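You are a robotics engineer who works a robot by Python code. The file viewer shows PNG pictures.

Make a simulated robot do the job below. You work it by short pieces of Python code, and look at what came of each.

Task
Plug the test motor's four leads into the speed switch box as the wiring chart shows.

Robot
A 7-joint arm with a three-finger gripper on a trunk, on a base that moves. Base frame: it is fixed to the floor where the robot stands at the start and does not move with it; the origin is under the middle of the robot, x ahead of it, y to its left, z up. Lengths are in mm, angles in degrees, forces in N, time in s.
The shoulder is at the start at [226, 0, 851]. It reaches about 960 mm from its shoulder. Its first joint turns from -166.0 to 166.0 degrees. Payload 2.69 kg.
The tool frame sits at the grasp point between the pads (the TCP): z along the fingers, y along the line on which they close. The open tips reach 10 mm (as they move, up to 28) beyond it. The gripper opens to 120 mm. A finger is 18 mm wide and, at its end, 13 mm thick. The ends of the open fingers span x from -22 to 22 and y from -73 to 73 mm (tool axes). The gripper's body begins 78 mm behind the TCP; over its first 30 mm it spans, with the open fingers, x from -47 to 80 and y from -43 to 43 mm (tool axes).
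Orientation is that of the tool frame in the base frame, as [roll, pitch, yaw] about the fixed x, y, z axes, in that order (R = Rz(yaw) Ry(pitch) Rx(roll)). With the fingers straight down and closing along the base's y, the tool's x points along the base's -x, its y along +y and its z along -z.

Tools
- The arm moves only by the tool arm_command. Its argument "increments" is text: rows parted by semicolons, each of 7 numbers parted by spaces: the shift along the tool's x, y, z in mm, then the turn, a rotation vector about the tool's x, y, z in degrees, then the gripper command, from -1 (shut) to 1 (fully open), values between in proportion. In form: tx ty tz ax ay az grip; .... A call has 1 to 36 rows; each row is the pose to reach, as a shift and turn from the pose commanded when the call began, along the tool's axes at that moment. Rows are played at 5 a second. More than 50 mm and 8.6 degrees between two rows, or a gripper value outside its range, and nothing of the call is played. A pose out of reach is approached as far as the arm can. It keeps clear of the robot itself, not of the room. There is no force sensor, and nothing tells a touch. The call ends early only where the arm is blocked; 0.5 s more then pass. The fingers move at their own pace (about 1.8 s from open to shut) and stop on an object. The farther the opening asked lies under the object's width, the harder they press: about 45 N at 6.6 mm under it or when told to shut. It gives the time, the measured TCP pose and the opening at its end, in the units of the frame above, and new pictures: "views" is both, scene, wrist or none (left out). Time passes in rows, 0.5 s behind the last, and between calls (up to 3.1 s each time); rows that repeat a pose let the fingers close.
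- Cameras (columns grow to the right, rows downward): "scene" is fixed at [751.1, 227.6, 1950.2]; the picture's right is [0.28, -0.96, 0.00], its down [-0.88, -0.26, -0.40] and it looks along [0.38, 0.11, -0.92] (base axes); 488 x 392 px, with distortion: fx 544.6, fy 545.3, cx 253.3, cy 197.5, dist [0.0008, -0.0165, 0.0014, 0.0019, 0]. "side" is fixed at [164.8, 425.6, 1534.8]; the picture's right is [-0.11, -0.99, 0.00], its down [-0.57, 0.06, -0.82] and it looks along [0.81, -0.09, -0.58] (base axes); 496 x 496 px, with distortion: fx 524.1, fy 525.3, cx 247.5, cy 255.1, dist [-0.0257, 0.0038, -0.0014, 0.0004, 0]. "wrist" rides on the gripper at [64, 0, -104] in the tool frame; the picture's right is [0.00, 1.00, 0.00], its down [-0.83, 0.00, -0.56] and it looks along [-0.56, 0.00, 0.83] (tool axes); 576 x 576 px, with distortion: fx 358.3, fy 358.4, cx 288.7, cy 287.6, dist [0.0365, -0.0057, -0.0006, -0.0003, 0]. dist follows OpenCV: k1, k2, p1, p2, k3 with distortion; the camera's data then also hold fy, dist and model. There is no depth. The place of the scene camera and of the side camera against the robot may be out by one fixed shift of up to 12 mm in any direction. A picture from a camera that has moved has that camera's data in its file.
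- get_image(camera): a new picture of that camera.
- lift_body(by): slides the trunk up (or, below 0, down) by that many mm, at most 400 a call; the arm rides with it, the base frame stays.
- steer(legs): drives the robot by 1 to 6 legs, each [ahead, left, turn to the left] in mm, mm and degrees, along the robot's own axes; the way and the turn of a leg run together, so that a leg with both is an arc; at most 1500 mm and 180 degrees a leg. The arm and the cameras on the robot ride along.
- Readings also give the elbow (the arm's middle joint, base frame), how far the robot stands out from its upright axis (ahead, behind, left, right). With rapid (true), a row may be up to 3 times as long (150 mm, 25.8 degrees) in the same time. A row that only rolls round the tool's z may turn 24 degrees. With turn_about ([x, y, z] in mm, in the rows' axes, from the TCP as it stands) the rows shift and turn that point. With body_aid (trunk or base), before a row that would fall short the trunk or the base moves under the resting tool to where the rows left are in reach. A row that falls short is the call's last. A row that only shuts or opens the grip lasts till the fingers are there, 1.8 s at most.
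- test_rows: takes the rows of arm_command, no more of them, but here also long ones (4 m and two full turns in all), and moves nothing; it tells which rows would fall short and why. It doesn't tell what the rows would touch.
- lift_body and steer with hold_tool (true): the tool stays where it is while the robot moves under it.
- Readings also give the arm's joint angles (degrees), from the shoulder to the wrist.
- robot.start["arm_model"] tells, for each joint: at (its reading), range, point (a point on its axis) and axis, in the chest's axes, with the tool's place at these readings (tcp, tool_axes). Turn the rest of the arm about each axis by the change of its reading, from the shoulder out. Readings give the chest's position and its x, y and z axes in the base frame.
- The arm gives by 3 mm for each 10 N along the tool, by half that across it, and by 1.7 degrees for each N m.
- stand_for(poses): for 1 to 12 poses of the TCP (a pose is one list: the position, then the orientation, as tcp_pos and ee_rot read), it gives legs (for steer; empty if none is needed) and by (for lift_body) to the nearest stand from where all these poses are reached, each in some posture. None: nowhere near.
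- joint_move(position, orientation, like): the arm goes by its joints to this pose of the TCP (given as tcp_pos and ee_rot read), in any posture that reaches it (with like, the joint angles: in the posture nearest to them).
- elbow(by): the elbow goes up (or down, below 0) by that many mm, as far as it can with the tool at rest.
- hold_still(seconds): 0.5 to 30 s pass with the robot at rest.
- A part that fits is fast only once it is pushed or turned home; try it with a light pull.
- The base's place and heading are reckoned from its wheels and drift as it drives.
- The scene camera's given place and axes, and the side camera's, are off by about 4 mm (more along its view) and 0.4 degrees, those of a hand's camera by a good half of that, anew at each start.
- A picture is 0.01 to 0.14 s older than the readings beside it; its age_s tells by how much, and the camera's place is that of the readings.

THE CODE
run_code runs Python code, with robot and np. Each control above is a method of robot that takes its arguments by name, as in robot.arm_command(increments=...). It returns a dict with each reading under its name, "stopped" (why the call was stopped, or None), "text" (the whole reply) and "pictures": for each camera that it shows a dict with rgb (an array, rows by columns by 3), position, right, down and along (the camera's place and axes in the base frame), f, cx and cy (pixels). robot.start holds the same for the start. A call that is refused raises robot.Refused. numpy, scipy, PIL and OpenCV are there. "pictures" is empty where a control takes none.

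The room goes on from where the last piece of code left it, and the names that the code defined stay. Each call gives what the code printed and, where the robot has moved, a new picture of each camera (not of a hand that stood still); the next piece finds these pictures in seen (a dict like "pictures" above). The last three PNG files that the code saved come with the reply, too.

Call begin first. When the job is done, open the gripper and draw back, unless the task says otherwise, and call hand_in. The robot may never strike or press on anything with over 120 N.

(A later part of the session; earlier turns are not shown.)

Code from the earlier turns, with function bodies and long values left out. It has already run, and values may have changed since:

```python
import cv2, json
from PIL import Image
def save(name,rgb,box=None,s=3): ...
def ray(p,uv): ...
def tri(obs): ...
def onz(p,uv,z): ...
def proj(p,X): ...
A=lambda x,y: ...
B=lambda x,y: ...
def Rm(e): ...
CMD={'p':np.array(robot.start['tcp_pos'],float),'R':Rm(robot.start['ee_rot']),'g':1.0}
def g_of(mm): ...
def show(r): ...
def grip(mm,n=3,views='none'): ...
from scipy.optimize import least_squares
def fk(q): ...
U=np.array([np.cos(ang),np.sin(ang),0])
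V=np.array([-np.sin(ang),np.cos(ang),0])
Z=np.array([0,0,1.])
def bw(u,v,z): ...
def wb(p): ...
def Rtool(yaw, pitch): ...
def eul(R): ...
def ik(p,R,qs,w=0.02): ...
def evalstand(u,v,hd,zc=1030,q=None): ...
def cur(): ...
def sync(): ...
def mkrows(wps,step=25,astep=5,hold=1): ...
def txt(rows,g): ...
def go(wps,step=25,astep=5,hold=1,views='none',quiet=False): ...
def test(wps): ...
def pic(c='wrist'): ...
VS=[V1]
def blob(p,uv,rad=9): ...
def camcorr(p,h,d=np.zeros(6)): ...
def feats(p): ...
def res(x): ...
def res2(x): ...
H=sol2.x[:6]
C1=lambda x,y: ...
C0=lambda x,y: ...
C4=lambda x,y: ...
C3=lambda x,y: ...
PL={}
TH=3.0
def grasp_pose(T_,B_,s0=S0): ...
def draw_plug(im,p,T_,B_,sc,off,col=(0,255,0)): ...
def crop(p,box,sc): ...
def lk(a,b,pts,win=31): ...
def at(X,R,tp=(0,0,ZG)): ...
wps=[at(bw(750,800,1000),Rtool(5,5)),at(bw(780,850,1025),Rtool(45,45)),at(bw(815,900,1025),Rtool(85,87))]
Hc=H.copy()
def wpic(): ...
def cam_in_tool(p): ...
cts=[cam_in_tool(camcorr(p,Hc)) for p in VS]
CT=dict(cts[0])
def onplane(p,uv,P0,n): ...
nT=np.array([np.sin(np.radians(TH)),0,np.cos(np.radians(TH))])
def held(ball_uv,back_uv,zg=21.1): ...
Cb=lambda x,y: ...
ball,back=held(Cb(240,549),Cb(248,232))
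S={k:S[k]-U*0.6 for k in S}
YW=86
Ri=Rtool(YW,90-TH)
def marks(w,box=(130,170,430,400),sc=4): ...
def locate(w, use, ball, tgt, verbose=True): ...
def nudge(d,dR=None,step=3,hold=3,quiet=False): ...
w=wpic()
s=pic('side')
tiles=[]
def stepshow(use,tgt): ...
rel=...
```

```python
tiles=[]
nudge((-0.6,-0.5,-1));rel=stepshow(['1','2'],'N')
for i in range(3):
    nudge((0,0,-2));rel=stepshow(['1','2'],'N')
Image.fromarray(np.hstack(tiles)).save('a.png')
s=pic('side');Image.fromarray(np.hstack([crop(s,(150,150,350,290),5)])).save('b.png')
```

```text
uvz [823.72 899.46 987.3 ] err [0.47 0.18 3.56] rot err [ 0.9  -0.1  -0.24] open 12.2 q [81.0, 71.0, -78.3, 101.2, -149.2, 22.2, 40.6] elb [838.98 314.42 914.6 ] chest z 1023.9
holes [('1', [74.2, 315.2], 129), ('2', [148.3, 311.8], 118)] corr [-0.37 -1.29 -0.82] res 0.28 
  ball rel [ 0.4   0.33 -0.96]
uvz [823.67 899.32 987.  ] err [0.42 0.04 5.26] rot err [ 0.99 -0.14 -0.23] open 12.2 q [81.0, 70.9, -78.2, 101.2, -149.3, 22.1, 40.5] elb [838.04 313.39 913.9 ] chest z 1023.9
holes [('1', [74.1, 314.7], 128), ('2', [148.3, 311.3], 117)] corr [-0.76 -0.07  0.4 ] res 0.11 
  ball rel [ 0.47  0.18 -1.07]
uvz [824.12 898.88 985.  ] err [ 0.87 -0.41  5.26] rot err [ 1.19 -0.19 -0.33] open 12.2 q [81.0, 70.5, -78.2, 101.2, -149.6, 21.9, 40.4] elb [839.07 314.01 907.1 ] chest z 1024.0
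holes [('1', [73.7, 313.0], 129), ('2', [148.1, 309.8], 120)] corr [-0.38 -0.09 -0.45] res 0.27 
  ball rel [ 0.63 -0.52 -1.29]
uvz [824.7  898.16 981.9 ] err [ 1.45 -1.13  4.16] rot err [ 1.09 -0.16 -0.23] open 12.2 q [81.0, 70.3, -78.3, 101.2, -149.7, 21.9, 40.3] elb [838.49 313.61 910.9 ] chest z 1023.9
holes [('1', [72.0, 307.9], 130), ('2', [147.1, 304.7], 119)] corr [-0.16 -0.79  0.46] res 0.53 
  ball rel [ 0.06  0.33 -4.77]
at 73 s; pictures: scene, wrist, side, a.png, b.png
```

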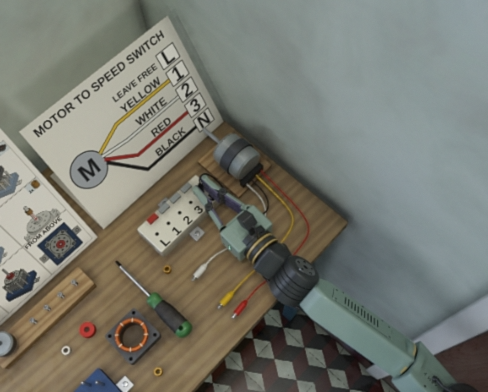

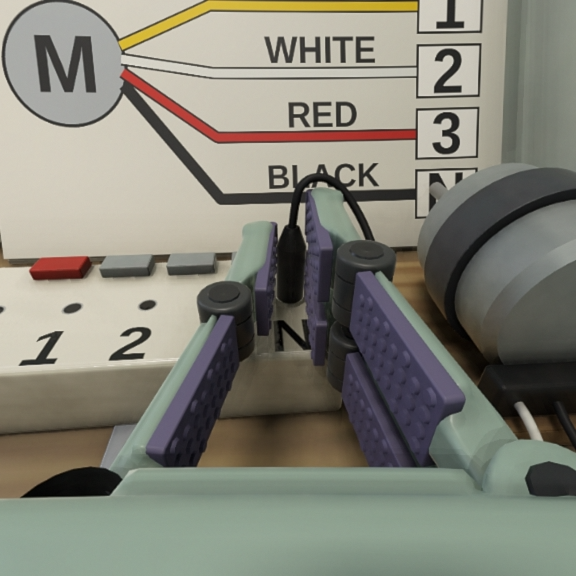

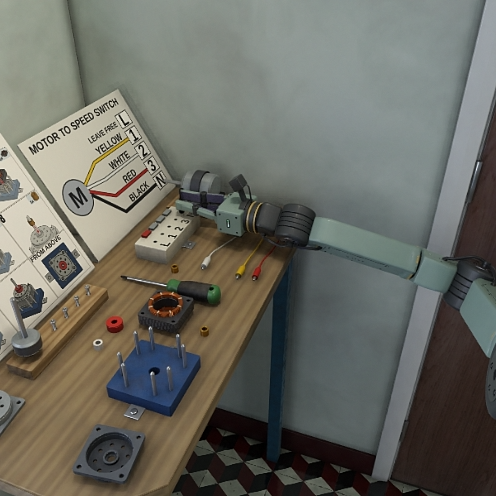

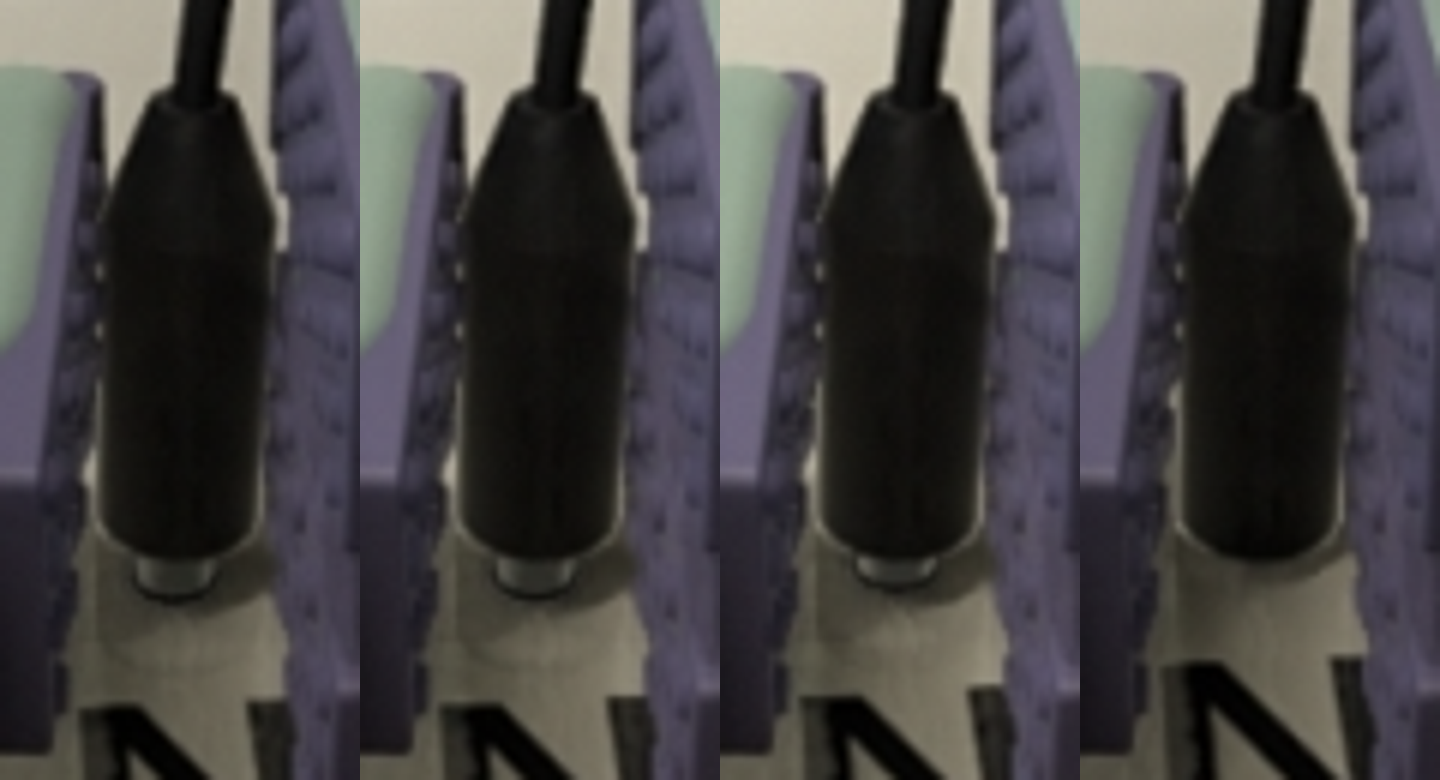

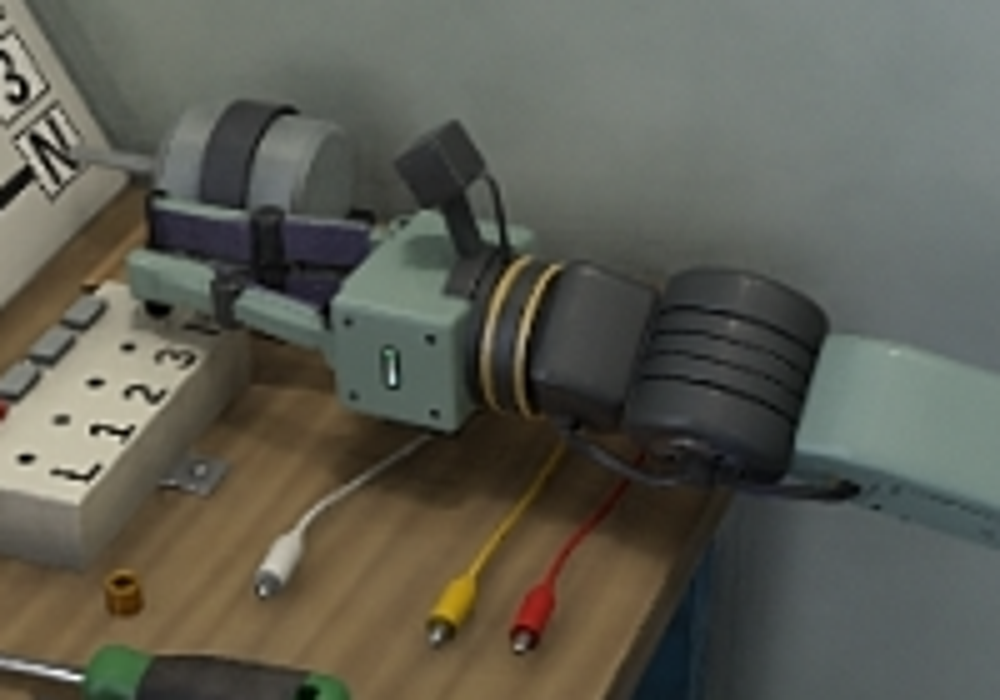

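```python
tiles=[]
for i in range(3):
    nudge((0,0,-1.8));rel=stepshow(['1','2'],'N')
Image.fromarray(np.hstack(tiles)).save('a.png')
s=pic('side');Image.fromarray(np.hstack([crop(s,(150,150,350,290),5)])).save('b.png')
```

```text
uvz [823.27 899.01 980.6 ] err [ 0.02 -0.27  4.66] rot err [ 1.09 -0.17 -0.23] open 12.2 q [81.0, 70.0, -78.3, 101.2, -149.9, 21.8, 40.2] elb [836.69 311.61 907.2 ] chest z 1024.0
holes [('1', [71.0, 304.9], 129), ('2', [146.4, 301.8], 122)] corr [-0.93 -0.29  0.1 ] res 0.12 
  ball rel [ 0.33 -0.34 -5.72]
uvz [823.22 898.88 980.5 ] err [-0.03 -0.4   6.36] rot err [ 1.29 -0.18 -0.23] open 12.2 q [81.0, 69.8, -78.3, 101.2, -150.1, 21.7, 40.1] elb [838.08 312.41 904.6 ] chest z 1024.0
holes [('1', [71.2, 304.6], 128), ('2', [146.6, 301.5], 123)] corr [-0.61 -0.27 -0.22] res 0.16 
  ball rel [ 0.33 -0.48 -5.65]
uvz [823.04 898.57 980.3 ] err [-0.21 -0.71  7.96] rot err [ 1.41 -0.42 -0.23] open 12.2 q [81.1, 69.7, -78.3, 101.1, -150.1, 21.5, 39.9] elb [835.09 314.17 906.2 ] chest z 1024.0
holes [('1', [71.4, 303.1], 127), ('2', [146.9, 300.2], 121)] corr [-0.62 -0.18 -0.26] res 0.33 
  ball rel [ 0.17 -0.6  -5.92]
at 76 s; pictures: scene, wrist, side, a.png, b.png
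```

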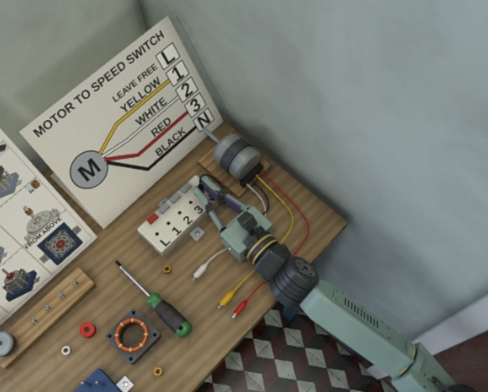

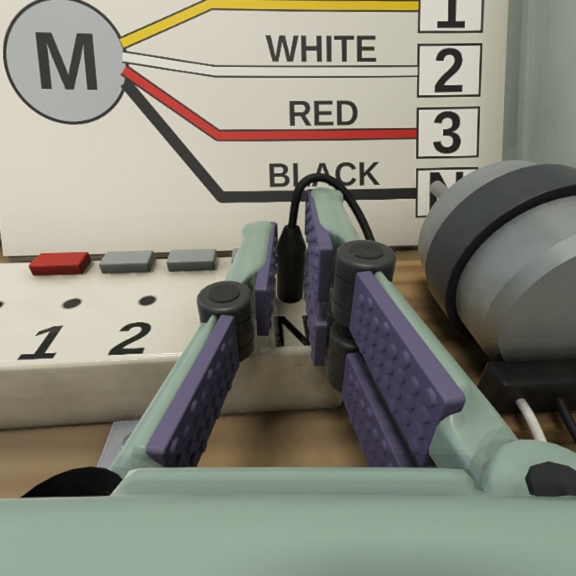

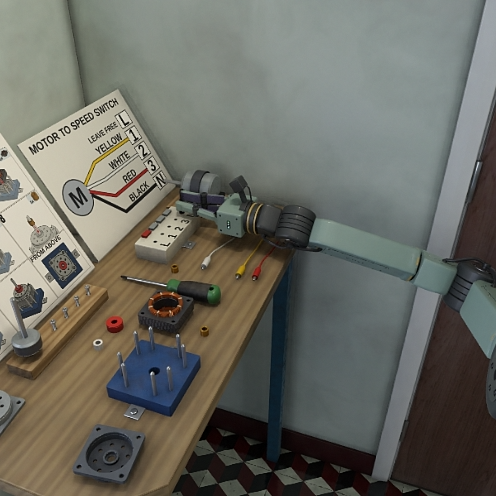

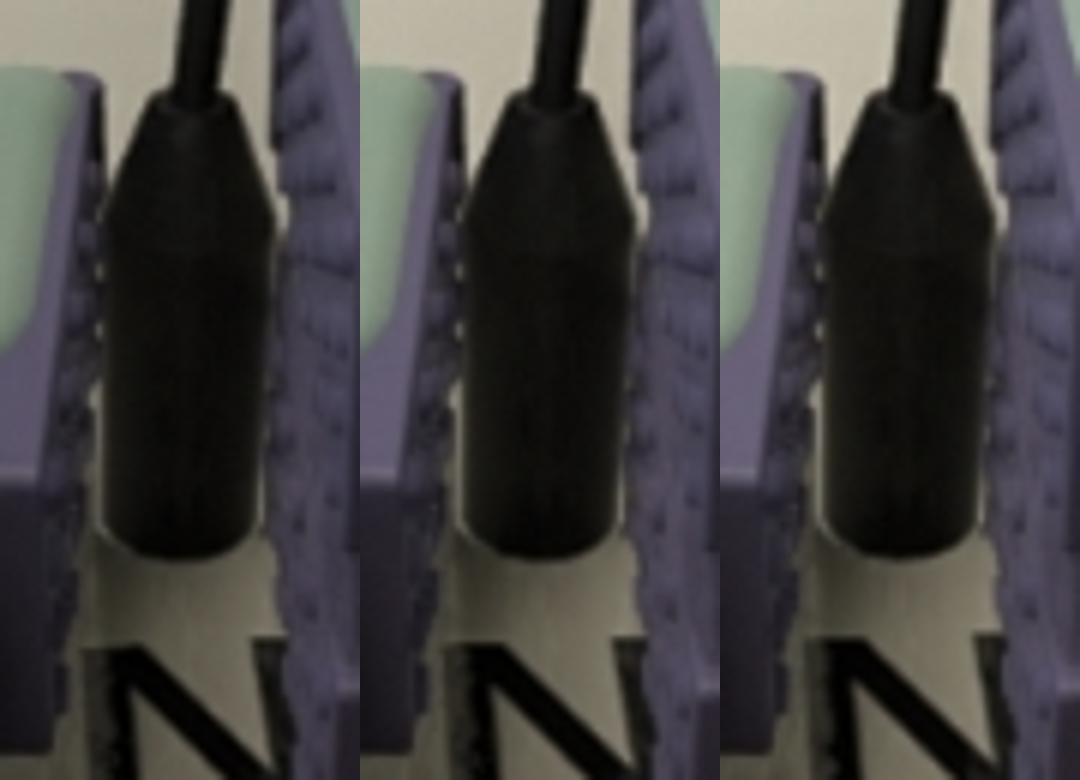

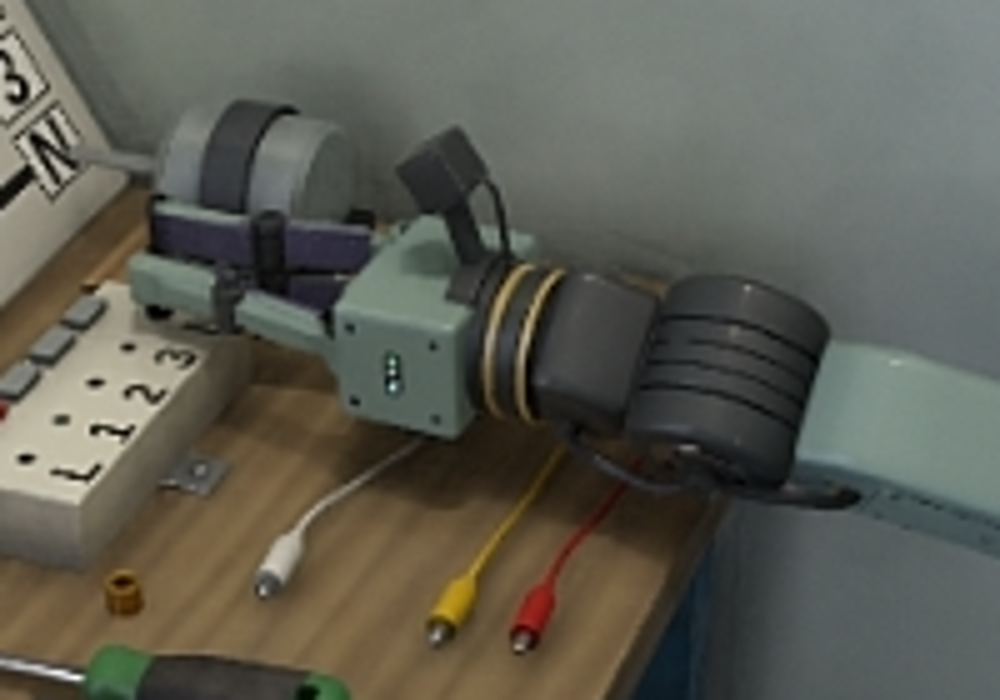

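```python
tiles=[]
nudge((0,0,7.5));rel=stepshow(['1','2'],'N')
nudge((0,0,2));rel=stepshow(['1','2'],'N')
nudge((0,0,-8));rel=stepshow(['1','2'],'N')
nudge((0,0,5));rel=stepshow(['1','2'],'N')
Image.fromarray(np.hstack(tiles)).save('a.png')
```

```text
uvz [823.09 898.93 980.7 ] err [-0.16 -0.36  0.86] rot err [ 0.39 -0.16 -0.03] open 12.2 q [81.1, 70.8, -78.6, 101.2, -148.6, 22.2, 39.9] elb [838.83 310.21 913.3 ] chest z 1023.9
holes [('1', [71.9, 303.8], 130), ('2', [147.2, 300.7], 122)] corr [-0.07  0.02  0.31] res 0.24 
  ball rel [ 0.06 -0.74 -5.9 ]
uvz [823.14 899.06 980.9 ] err [-0.11 -0.22 -0.94] rot err [ 0.09 -0.17 -0.13] open 12.2 q [81.1, 71.1, -78.6, 101.4, -148.4, 22.6, 39.9] elb [837.78 315.27 915.4 ] chest z 1023.8
holes [('1', [71.8, 304.1], 131), ('2', [147.1, 300.9], 120)] corr [-0.07 -0.04 -0.36] res 0.16 
  ball rel [ 0.08 -0.67 -5.94]
uvz [822.95 898.52 980.4 ] err [-0.3  -0.76  6.56] rot err [ 1.22 -0.53 -0.02] open 12.2 q [81.1, 69.7, -78.2, 101.2, -149.6, 21.8, 39.3] elb [834.65 315.51 906.6 ] chest z 1024.0
holes [('1', [71.5, 302.5], 129), ('2', [147.0, 299.8], 122)] corr [-0.13 -0.73 -0.76] res 0.33 
  ball rel [ 0.04 -0.52 -6.06]
uvz [823.13 898.84 980.7 ] err [-0.12 -0.45  1.86] rot err [ 0.39 -0.27 -0.13] open 12.2 q [81.1, 70.6, -78.4, 101.2, -148.5, 22.2, 39.3] elb [836.29 312.86 908.8 ] chest z 1023.9
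holes [('1', [71.8, 303.3], 129), ('2', [147.1, 300.4], 122)] corr [ 0.09  0.22 -0.22] res 0.17 
  ball rel [ 0.12 -0.71 -5.99]
at 81 s; pictures: scene, wrist, side, a.png
```

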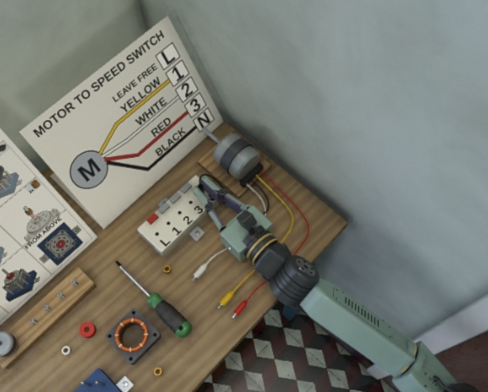

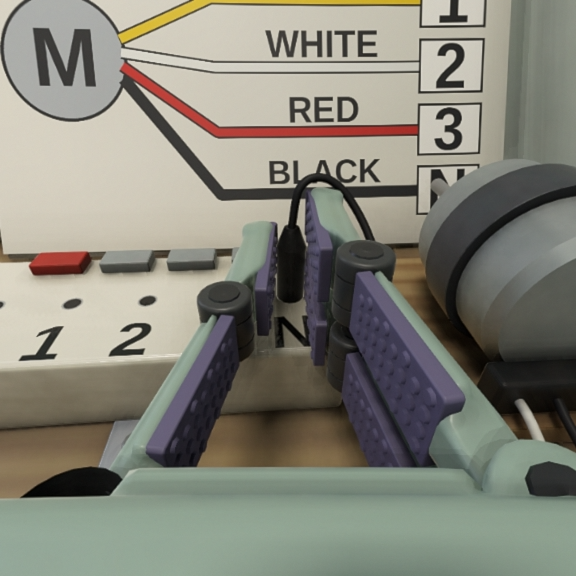

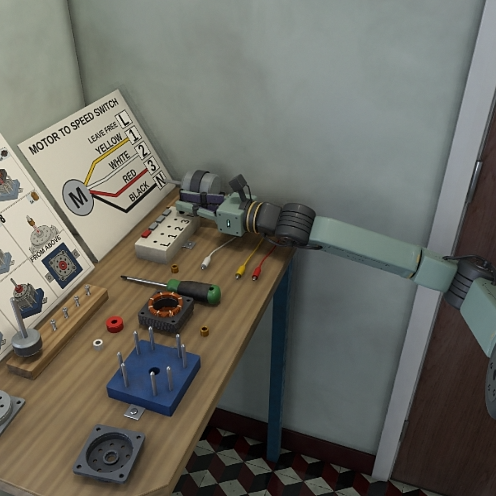

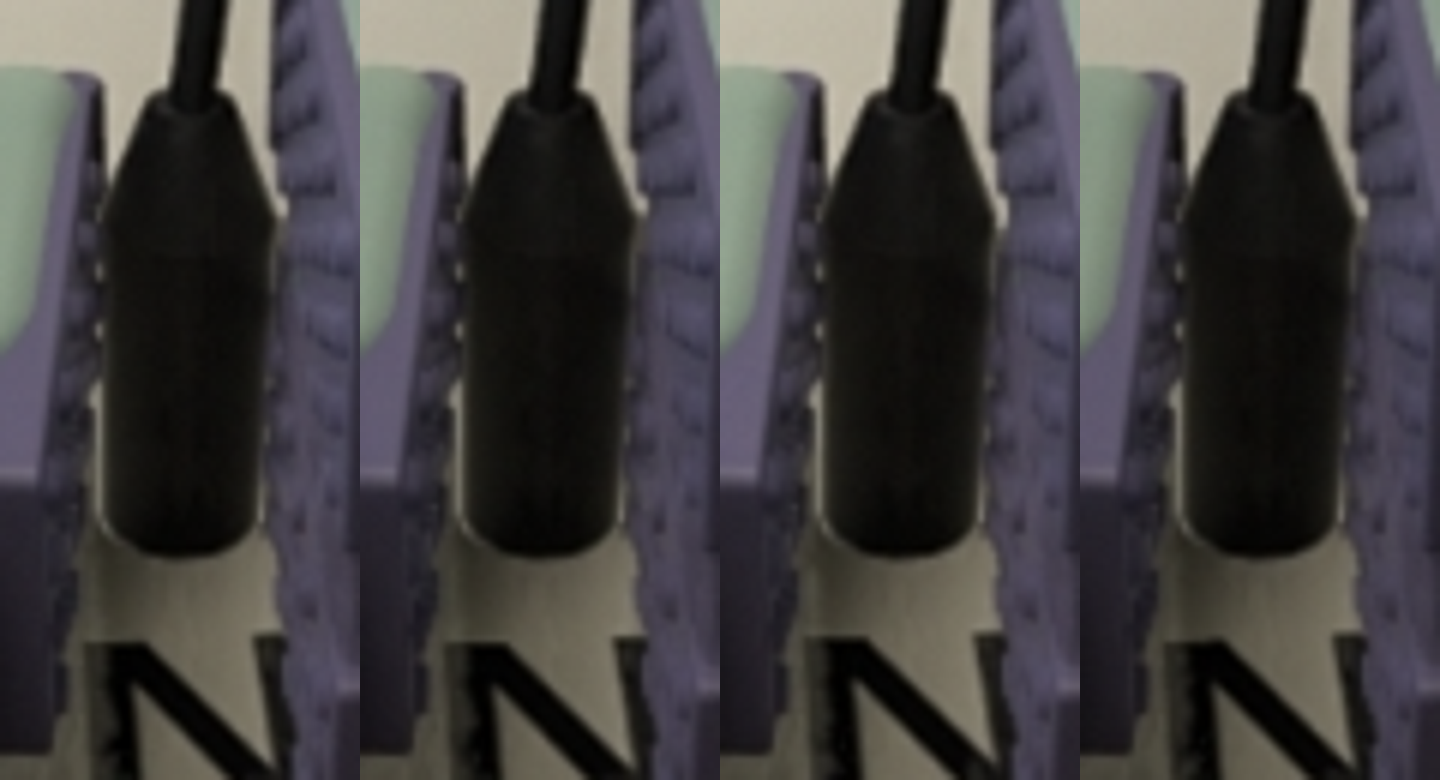

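```python
nudge((0,0,1.5))
grip(18,5)
zt=CMD['R'][:,2]
go((CMD['p']-zt*14+Z*1,CMD['R']),step=4,hold=2)
w1=wpic()
go((CMD['p']-zt*30+Z*6,CMD['R']),step=6,hold=2)
w2=wpic()
Image.fromarray(np.hstack([crop(w,(200,130,400,360),4) for w in (w1,w2)])).save('a.png')
s=pic('side');Image.fromarray(np.hstack([crop(s,(150,150,350,290),5)])).save('b.png')
```

```text
uvz [823.09 898.93 980.8 ] err [-0.16 -0.36  0.46] rot err [ 0.29 -0.19 -0.03] open 12.2 q [81.1, 70.8, -78.4, 101.2, -148.2, 22.3, 39.4] elb [837.05 313.13 910.  ] chest z 1023.9
{'stopped': None, 'clock': 82.9, 'tcp_pos': [1135.8, 442.2, 979.9], 'ee_rot': [176.4, -87.4, 63.2], 'opening': 17.9, 'joint angles': [81.1, 70.7, -78.5, 101.2, -148.2, 22.2, 39.3], 'elbow': [890.4, -87.5, 909.2]}
uvz [822.62 886.76 981.9 ] err [ 0.35  1.43 -0.17] rot err [ 0.39 -0.19 -0.13] open 17.9 q [83.2, 70.4, -78.6, 103.6, -147.7, 22.9, 38.9] elb [836.54 299.94 908.4 ] chest z 1023.8
uvz [820.5  856.27 989.6 ] err [ 0.31  0.83 -0.04] rot err [ 0.29 -0.19 -0.13] open 17.9 q [87.7, 70.3, -78.9, 108.9, -146.0, 24.4, 38.3] elb [840.97 276.48 909.3 ] chest z 1023.8
at 86 s; pictures: scene, wrist, side, a.png, b.png
```

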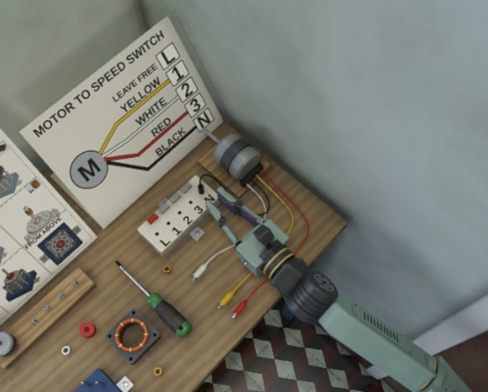

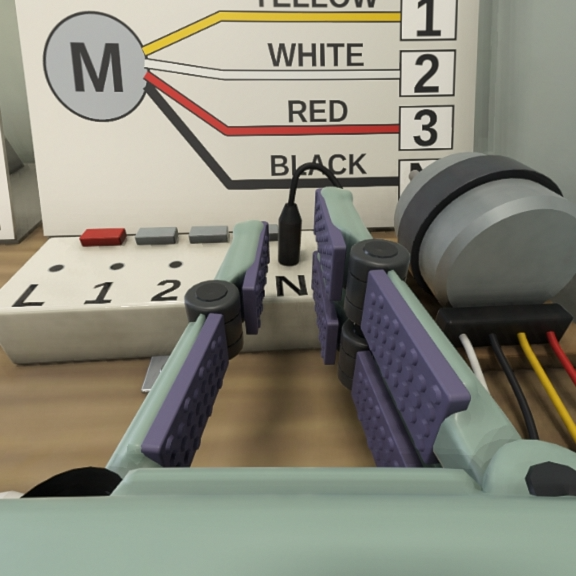

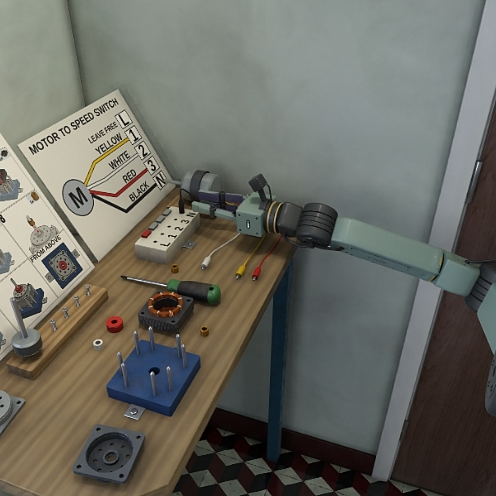

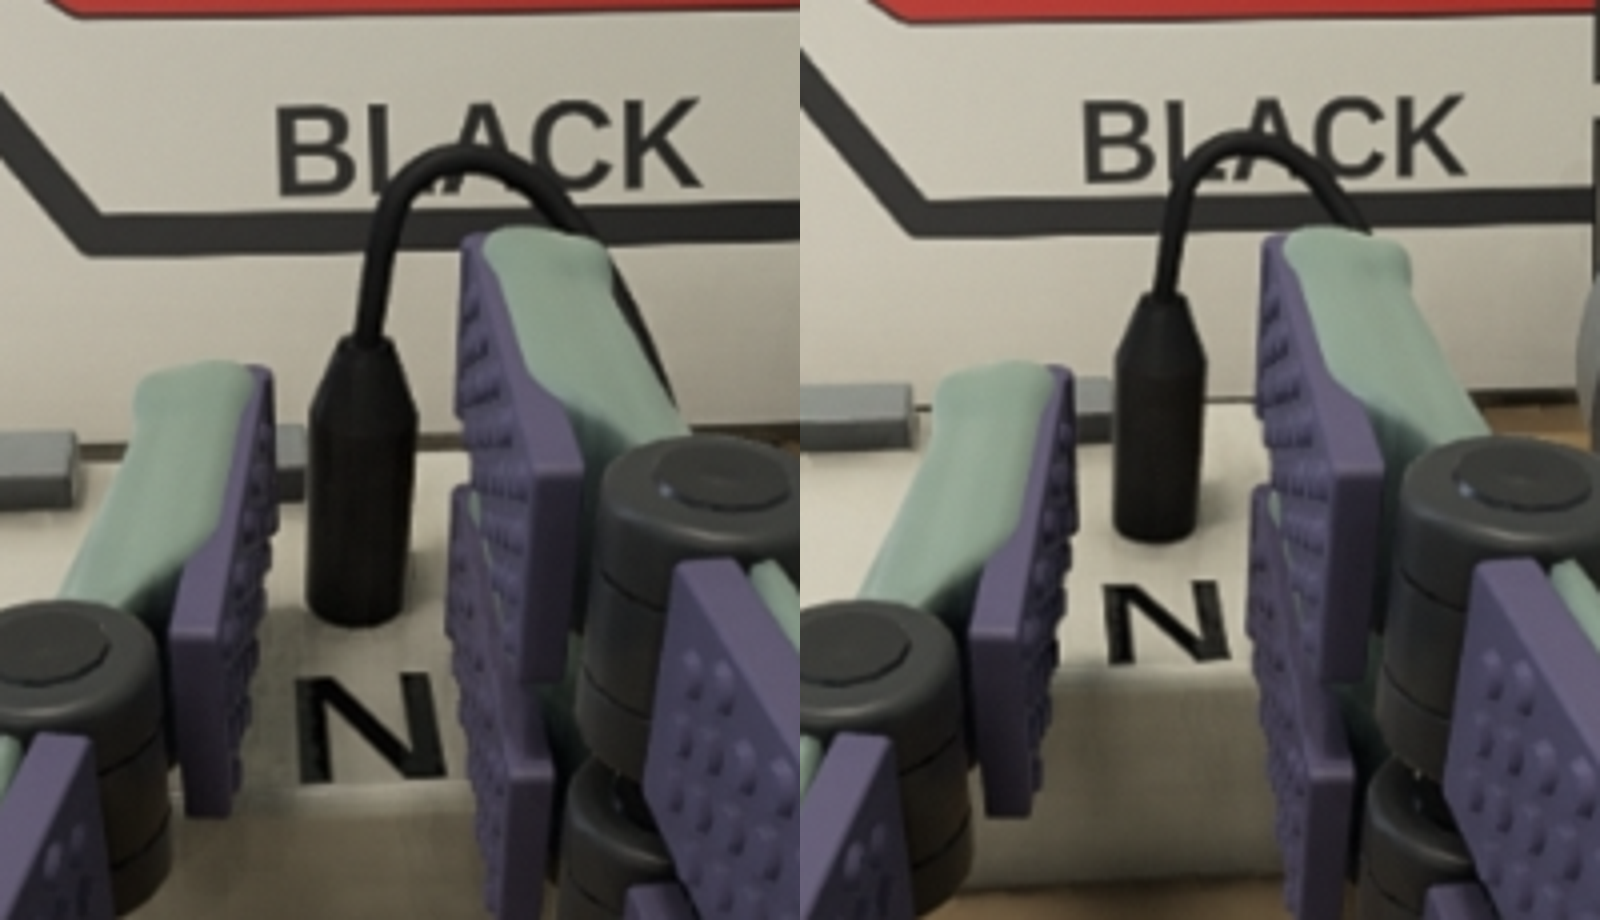

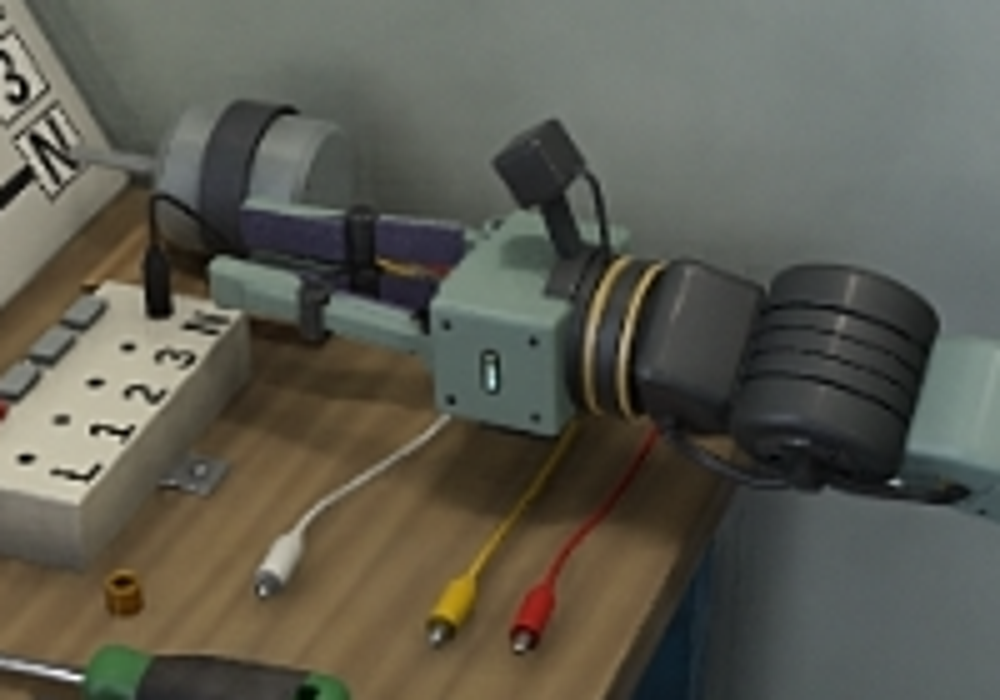

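```python
pg,Rg=grasp_pose(*PL['r'][:2]);print(wb(pg))
CMD['g']=g_of(23)
wps=[(bw(800,850,1040),Rtool(86,80)),(bw(760,790,1050),Rtool(45,42)),(pg+Z*70,Rg)]
test(wps)
go(wps,step=20,astep=5)
go((pg+Z*25,Rg),step=10,hold=3)
def overlay(w,ks,box=(170,130,410,370)):
    im=crop(w,box,4)
    for k in ks: draw_plug(im,w,PL[k][0],PL[k][1],4,np.array(box[:2]))
    return im
w=wpic();Image.fromarray(overlay(w,'wyr')).save('a.png')
```

```text
[726.16 712.68 948.97]
every row is in reach
uvz [ 726.72  713.21 1017.6 ] err [ 0.56  0.53 -1.37] rot err [0.5  0.04 0.04] open 22.5 q [69.6, 107.0, -72.9, 89.1, -69.6, 105.4, 105.3] elb [ 819.05  376.28 1138.  ] chest z 1026.6
uvz [726.09 712.23 973.  ] err [-0.07 -0.45 -0.97] rot err [ 0.31 -0.08 -0.05] open 22.5 q [70.9, 103.7, -75.9, 93.4, -72.3, 101.7, 106.3] elb [ 826.69  375.03 1121.3 ] chest z 1026.6
at 93 s; pictures: scene, wrist, side, a.png
```

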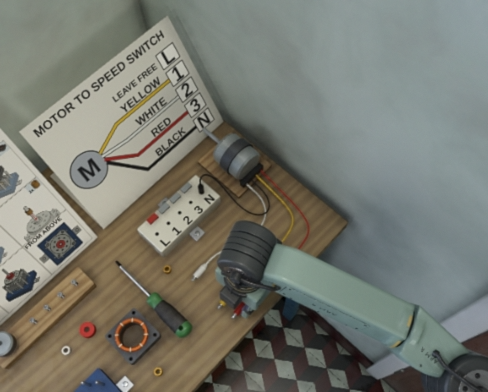

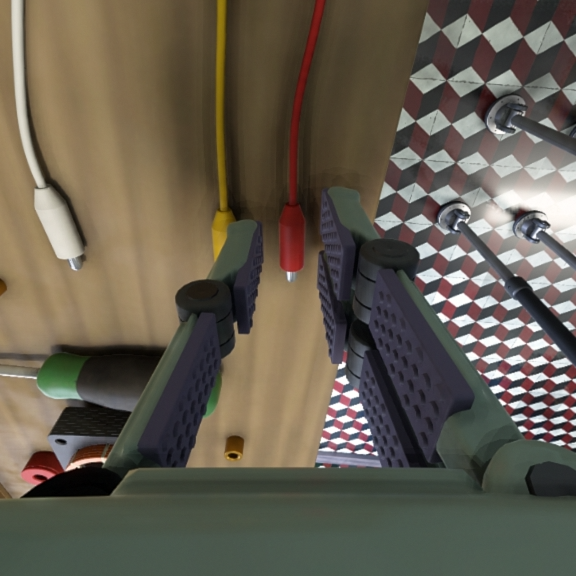

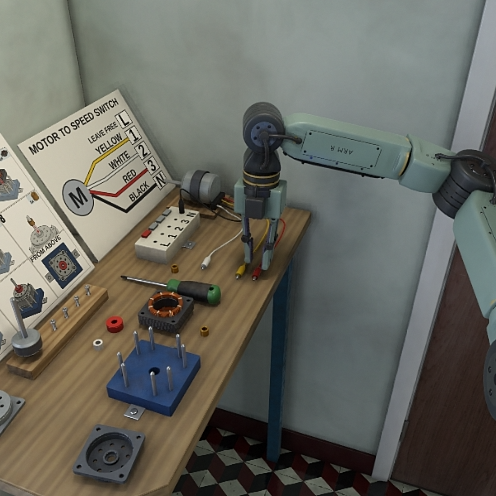

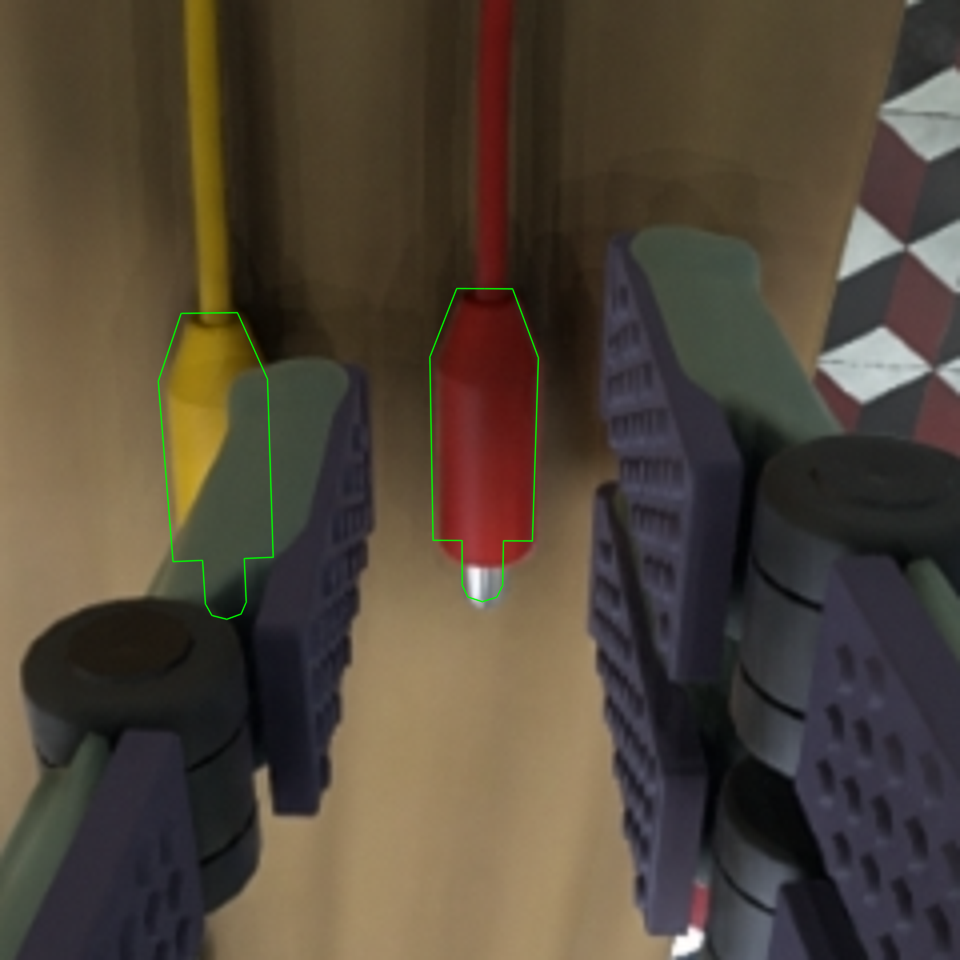

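```python
grip(18.5,3)
pg2=pg-V*0.5
go((pg2+Z*6,Rg),step=5,hold=2)
ws=[wpic()]
go((pg2+Z*1.0,Rg),step=2,hold=3)
ws.append(wpic())
for mm in (11,6.5):
    grip(mm,4)
ws.append(wpic())
go((pg2+Z*25,Rg),step=6,hold=2)
ws.append(wpic())
box=(230,170,350,350)
Image.fromarray(np.hstack([crop(w,box,4) for w in ws])).save('a.png')
```

```text
{'stopped': None, 'clock': 94.4, 'tcp_pos': [966.3, 317.4, 973.1], 'ee_rot': [-179.7, 2.9, -21.8], 'opening': 18.8, 'joint angles': [70.9, 103.7, -75.9, 93.4, -72.3, 101.7, 106.3], 'elbow': [907.3, -29.5, 1121.3]}
uvz [728.02 713.52 953.1 ] err [ 1.86  1.33 -1.87] rot err [ 0.31 -0.08 -0.05] open 18.8 q [71.4, 102.3, -77.3, 94.9, -73.7, 100.1, 106.6] elb [ 831.5   371.39 1112.6 ] chest z 1026.6
uvz [727.26 712.58 949.4 ] err [ 1.09  0.4  -0.57] rot err [ 0.31 -0.08 -0.05] open 18.8 q [71.5, 102.0, -77.6, 95.2, -73.9, 99.9, 106.6] elb [ 829.3   370.41 1109.3 ] chest z 1026.6
{'stopped': None, 'clock': 98.2, 'tcp_pos': [967.5, 317.2, 949.4], 'ee_rot': [-179.7, 2.9, -21.8], 'opening': 12.0, 'joint angles': [71.6, 102.1, -77.6, 95.2, -73.9, 99.8, 106.6], 'elbow': [910.3, -36.7, 1107.1]}
{'stopped': None, 'clock': 99.6, 'tcp_pos': [967.5, 317.2, 949.4], 'ee_rot': [-179.7, 2.8, -21.7], 'opening': 12.0, 'joint angles': [71.6, 102.1, -77.6, 95.2, -73.9, 99.8, 106.6], 'elbow': [910.3, -36.7, 1107.1]}
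uvz [726.18 711.16 972.8 ] err [ 0.01 -1.03 -1.17] rot err [ 0.31 -0.18  0.05] open 12.0 q [71.1, 104.0, -76.0, 93.6, -72.1, 101.6, 106.3] elb [ 826.5   372.93 1118.4 ] chest z 1026.6
at 101 s; pictures: scene, wrist, side, a.png
```

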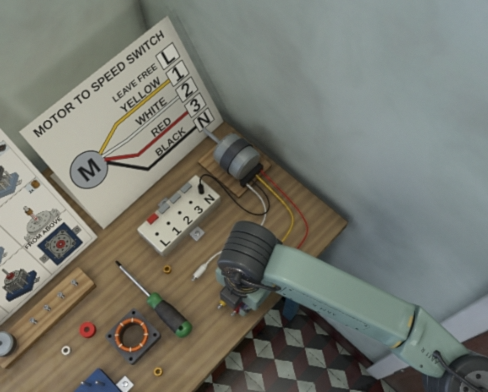

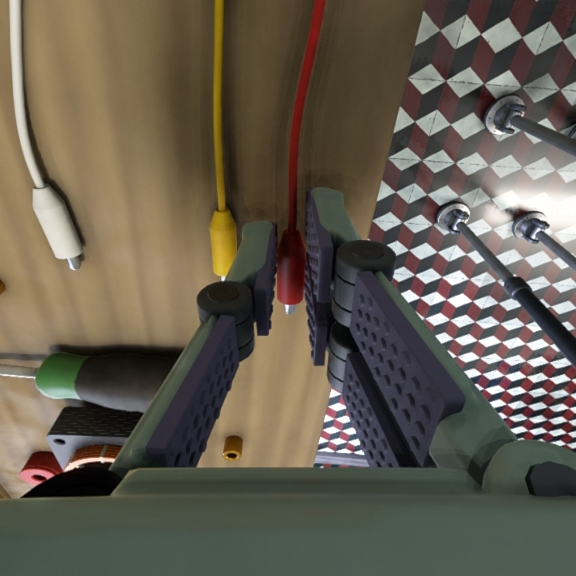

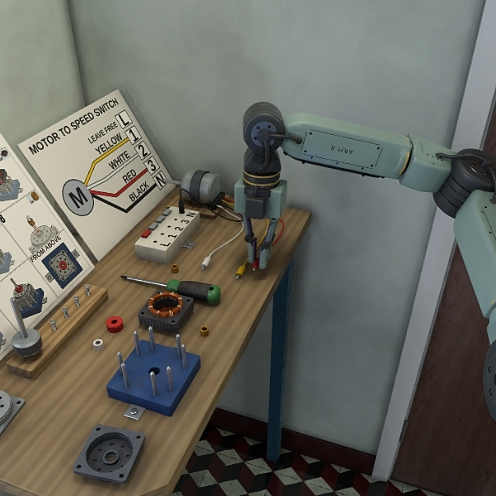

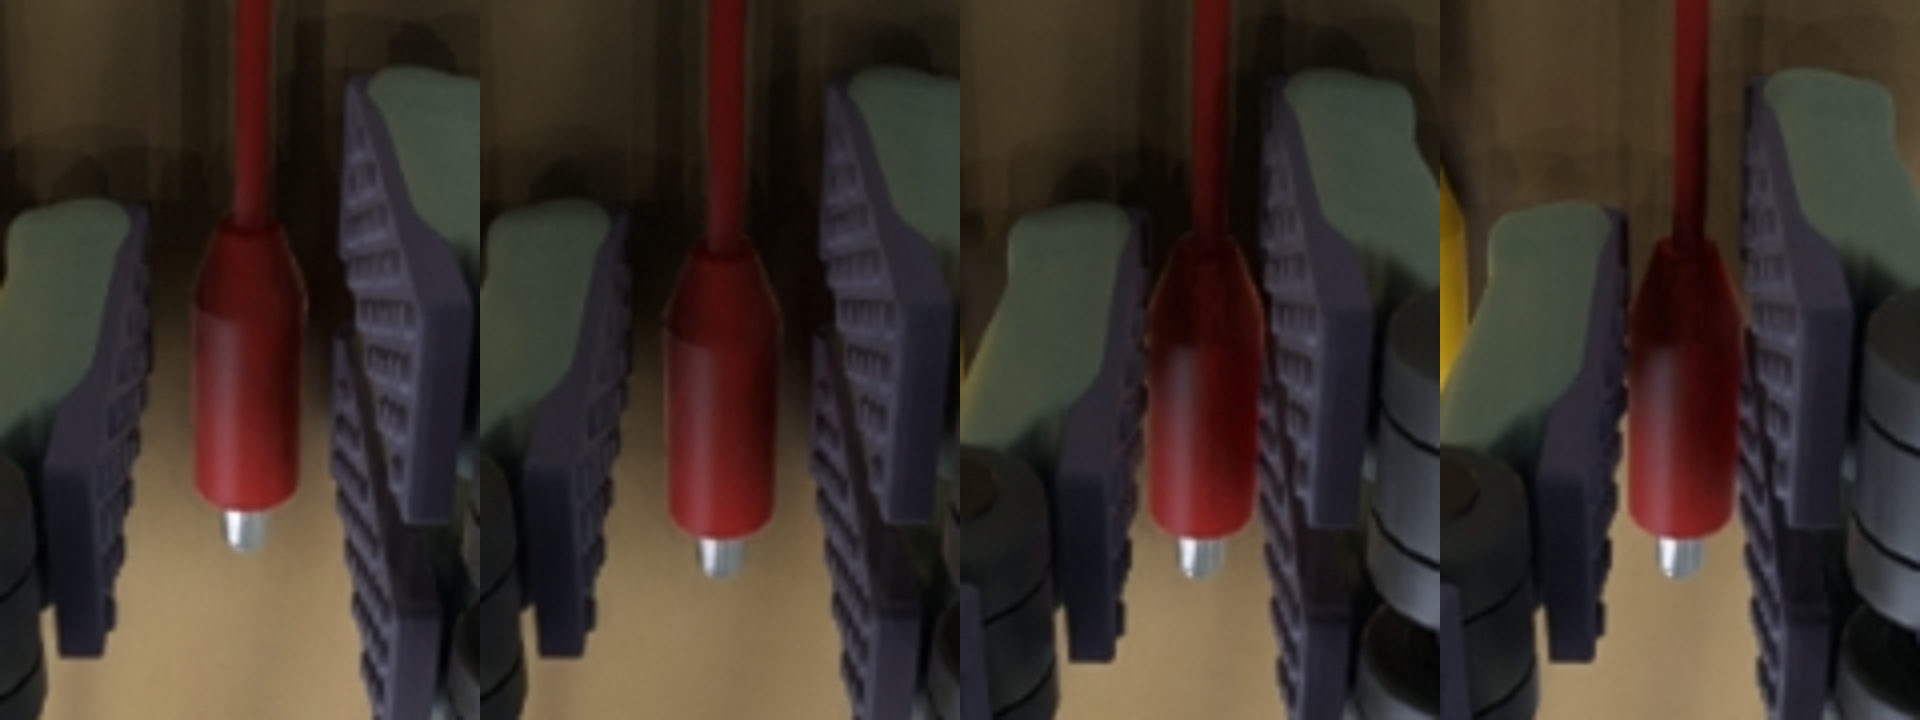

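```python
ball,back=held(Cb(240,557),Cb(249,243),21.4);print(ball,back)
Ri=Rtool(86,90-TH-0.5)
wps=[at(bw(745,750,1000),Rtool(8,5)),at(bw(765,820,1030),Rtool(45,45)),at(S['3']+Z*35-V*35-U*4,Ri,ball)]
test(wps)
go(wps,step=14,astep=4,hold=2)
w1=wpic()
go(at(S['3']+Z*16.5,Ri,ball),step=6,hold=3)
w=wpic();rel,c=locate(w,['L','1','3'],ball,'3')
Image.fromarray(np.hstack([crop(w1,(150,120,450,400),3),marks(w,(150,120,450,400),3)])).save('a.png')
s=pic('side');Image.fromarray(np.hstack([crop(s,(150,150,350,290),5)])).save('b.png')
```

```text
[-31.85  -0.48  23.07] [ 6.82  0.21 21.04]
every row is in reach
uvz [ 789.23  864.49 1023.5 ] err [ 0.54  0.68 -0.57] rot err [-0.11 -0.14 -0.23] open 12.0 q [85.9, 81.0, -81.1, 111.7, -153.3, 27.4, 56.3] elb [855.28 283.2  970.5 ] chest z 1021.6
uvz [ 792.9   898.64 1005.3 ] err [ 0.21 -0.17 -0.27] rot err [-0.01 -0.1   0.07] open 12.0 q [80.2, 74.1, -78.2, 105.6, -151.6, 27.6, 46.7] elb [841.78 319.36 935.1 ] chest z 1025.3
holes [('L', [94.5, 342.6], 121), ('1', [162.2, 339.1], 115), ('3', [291.1, 332.5], 114)] corr [-1.07 -1.79  0.32] res 0.46 
  ball rel [-0.98 -1.54 16.23]
at 111 s; pictures: scene, wrist, side, a.png, b.png
```

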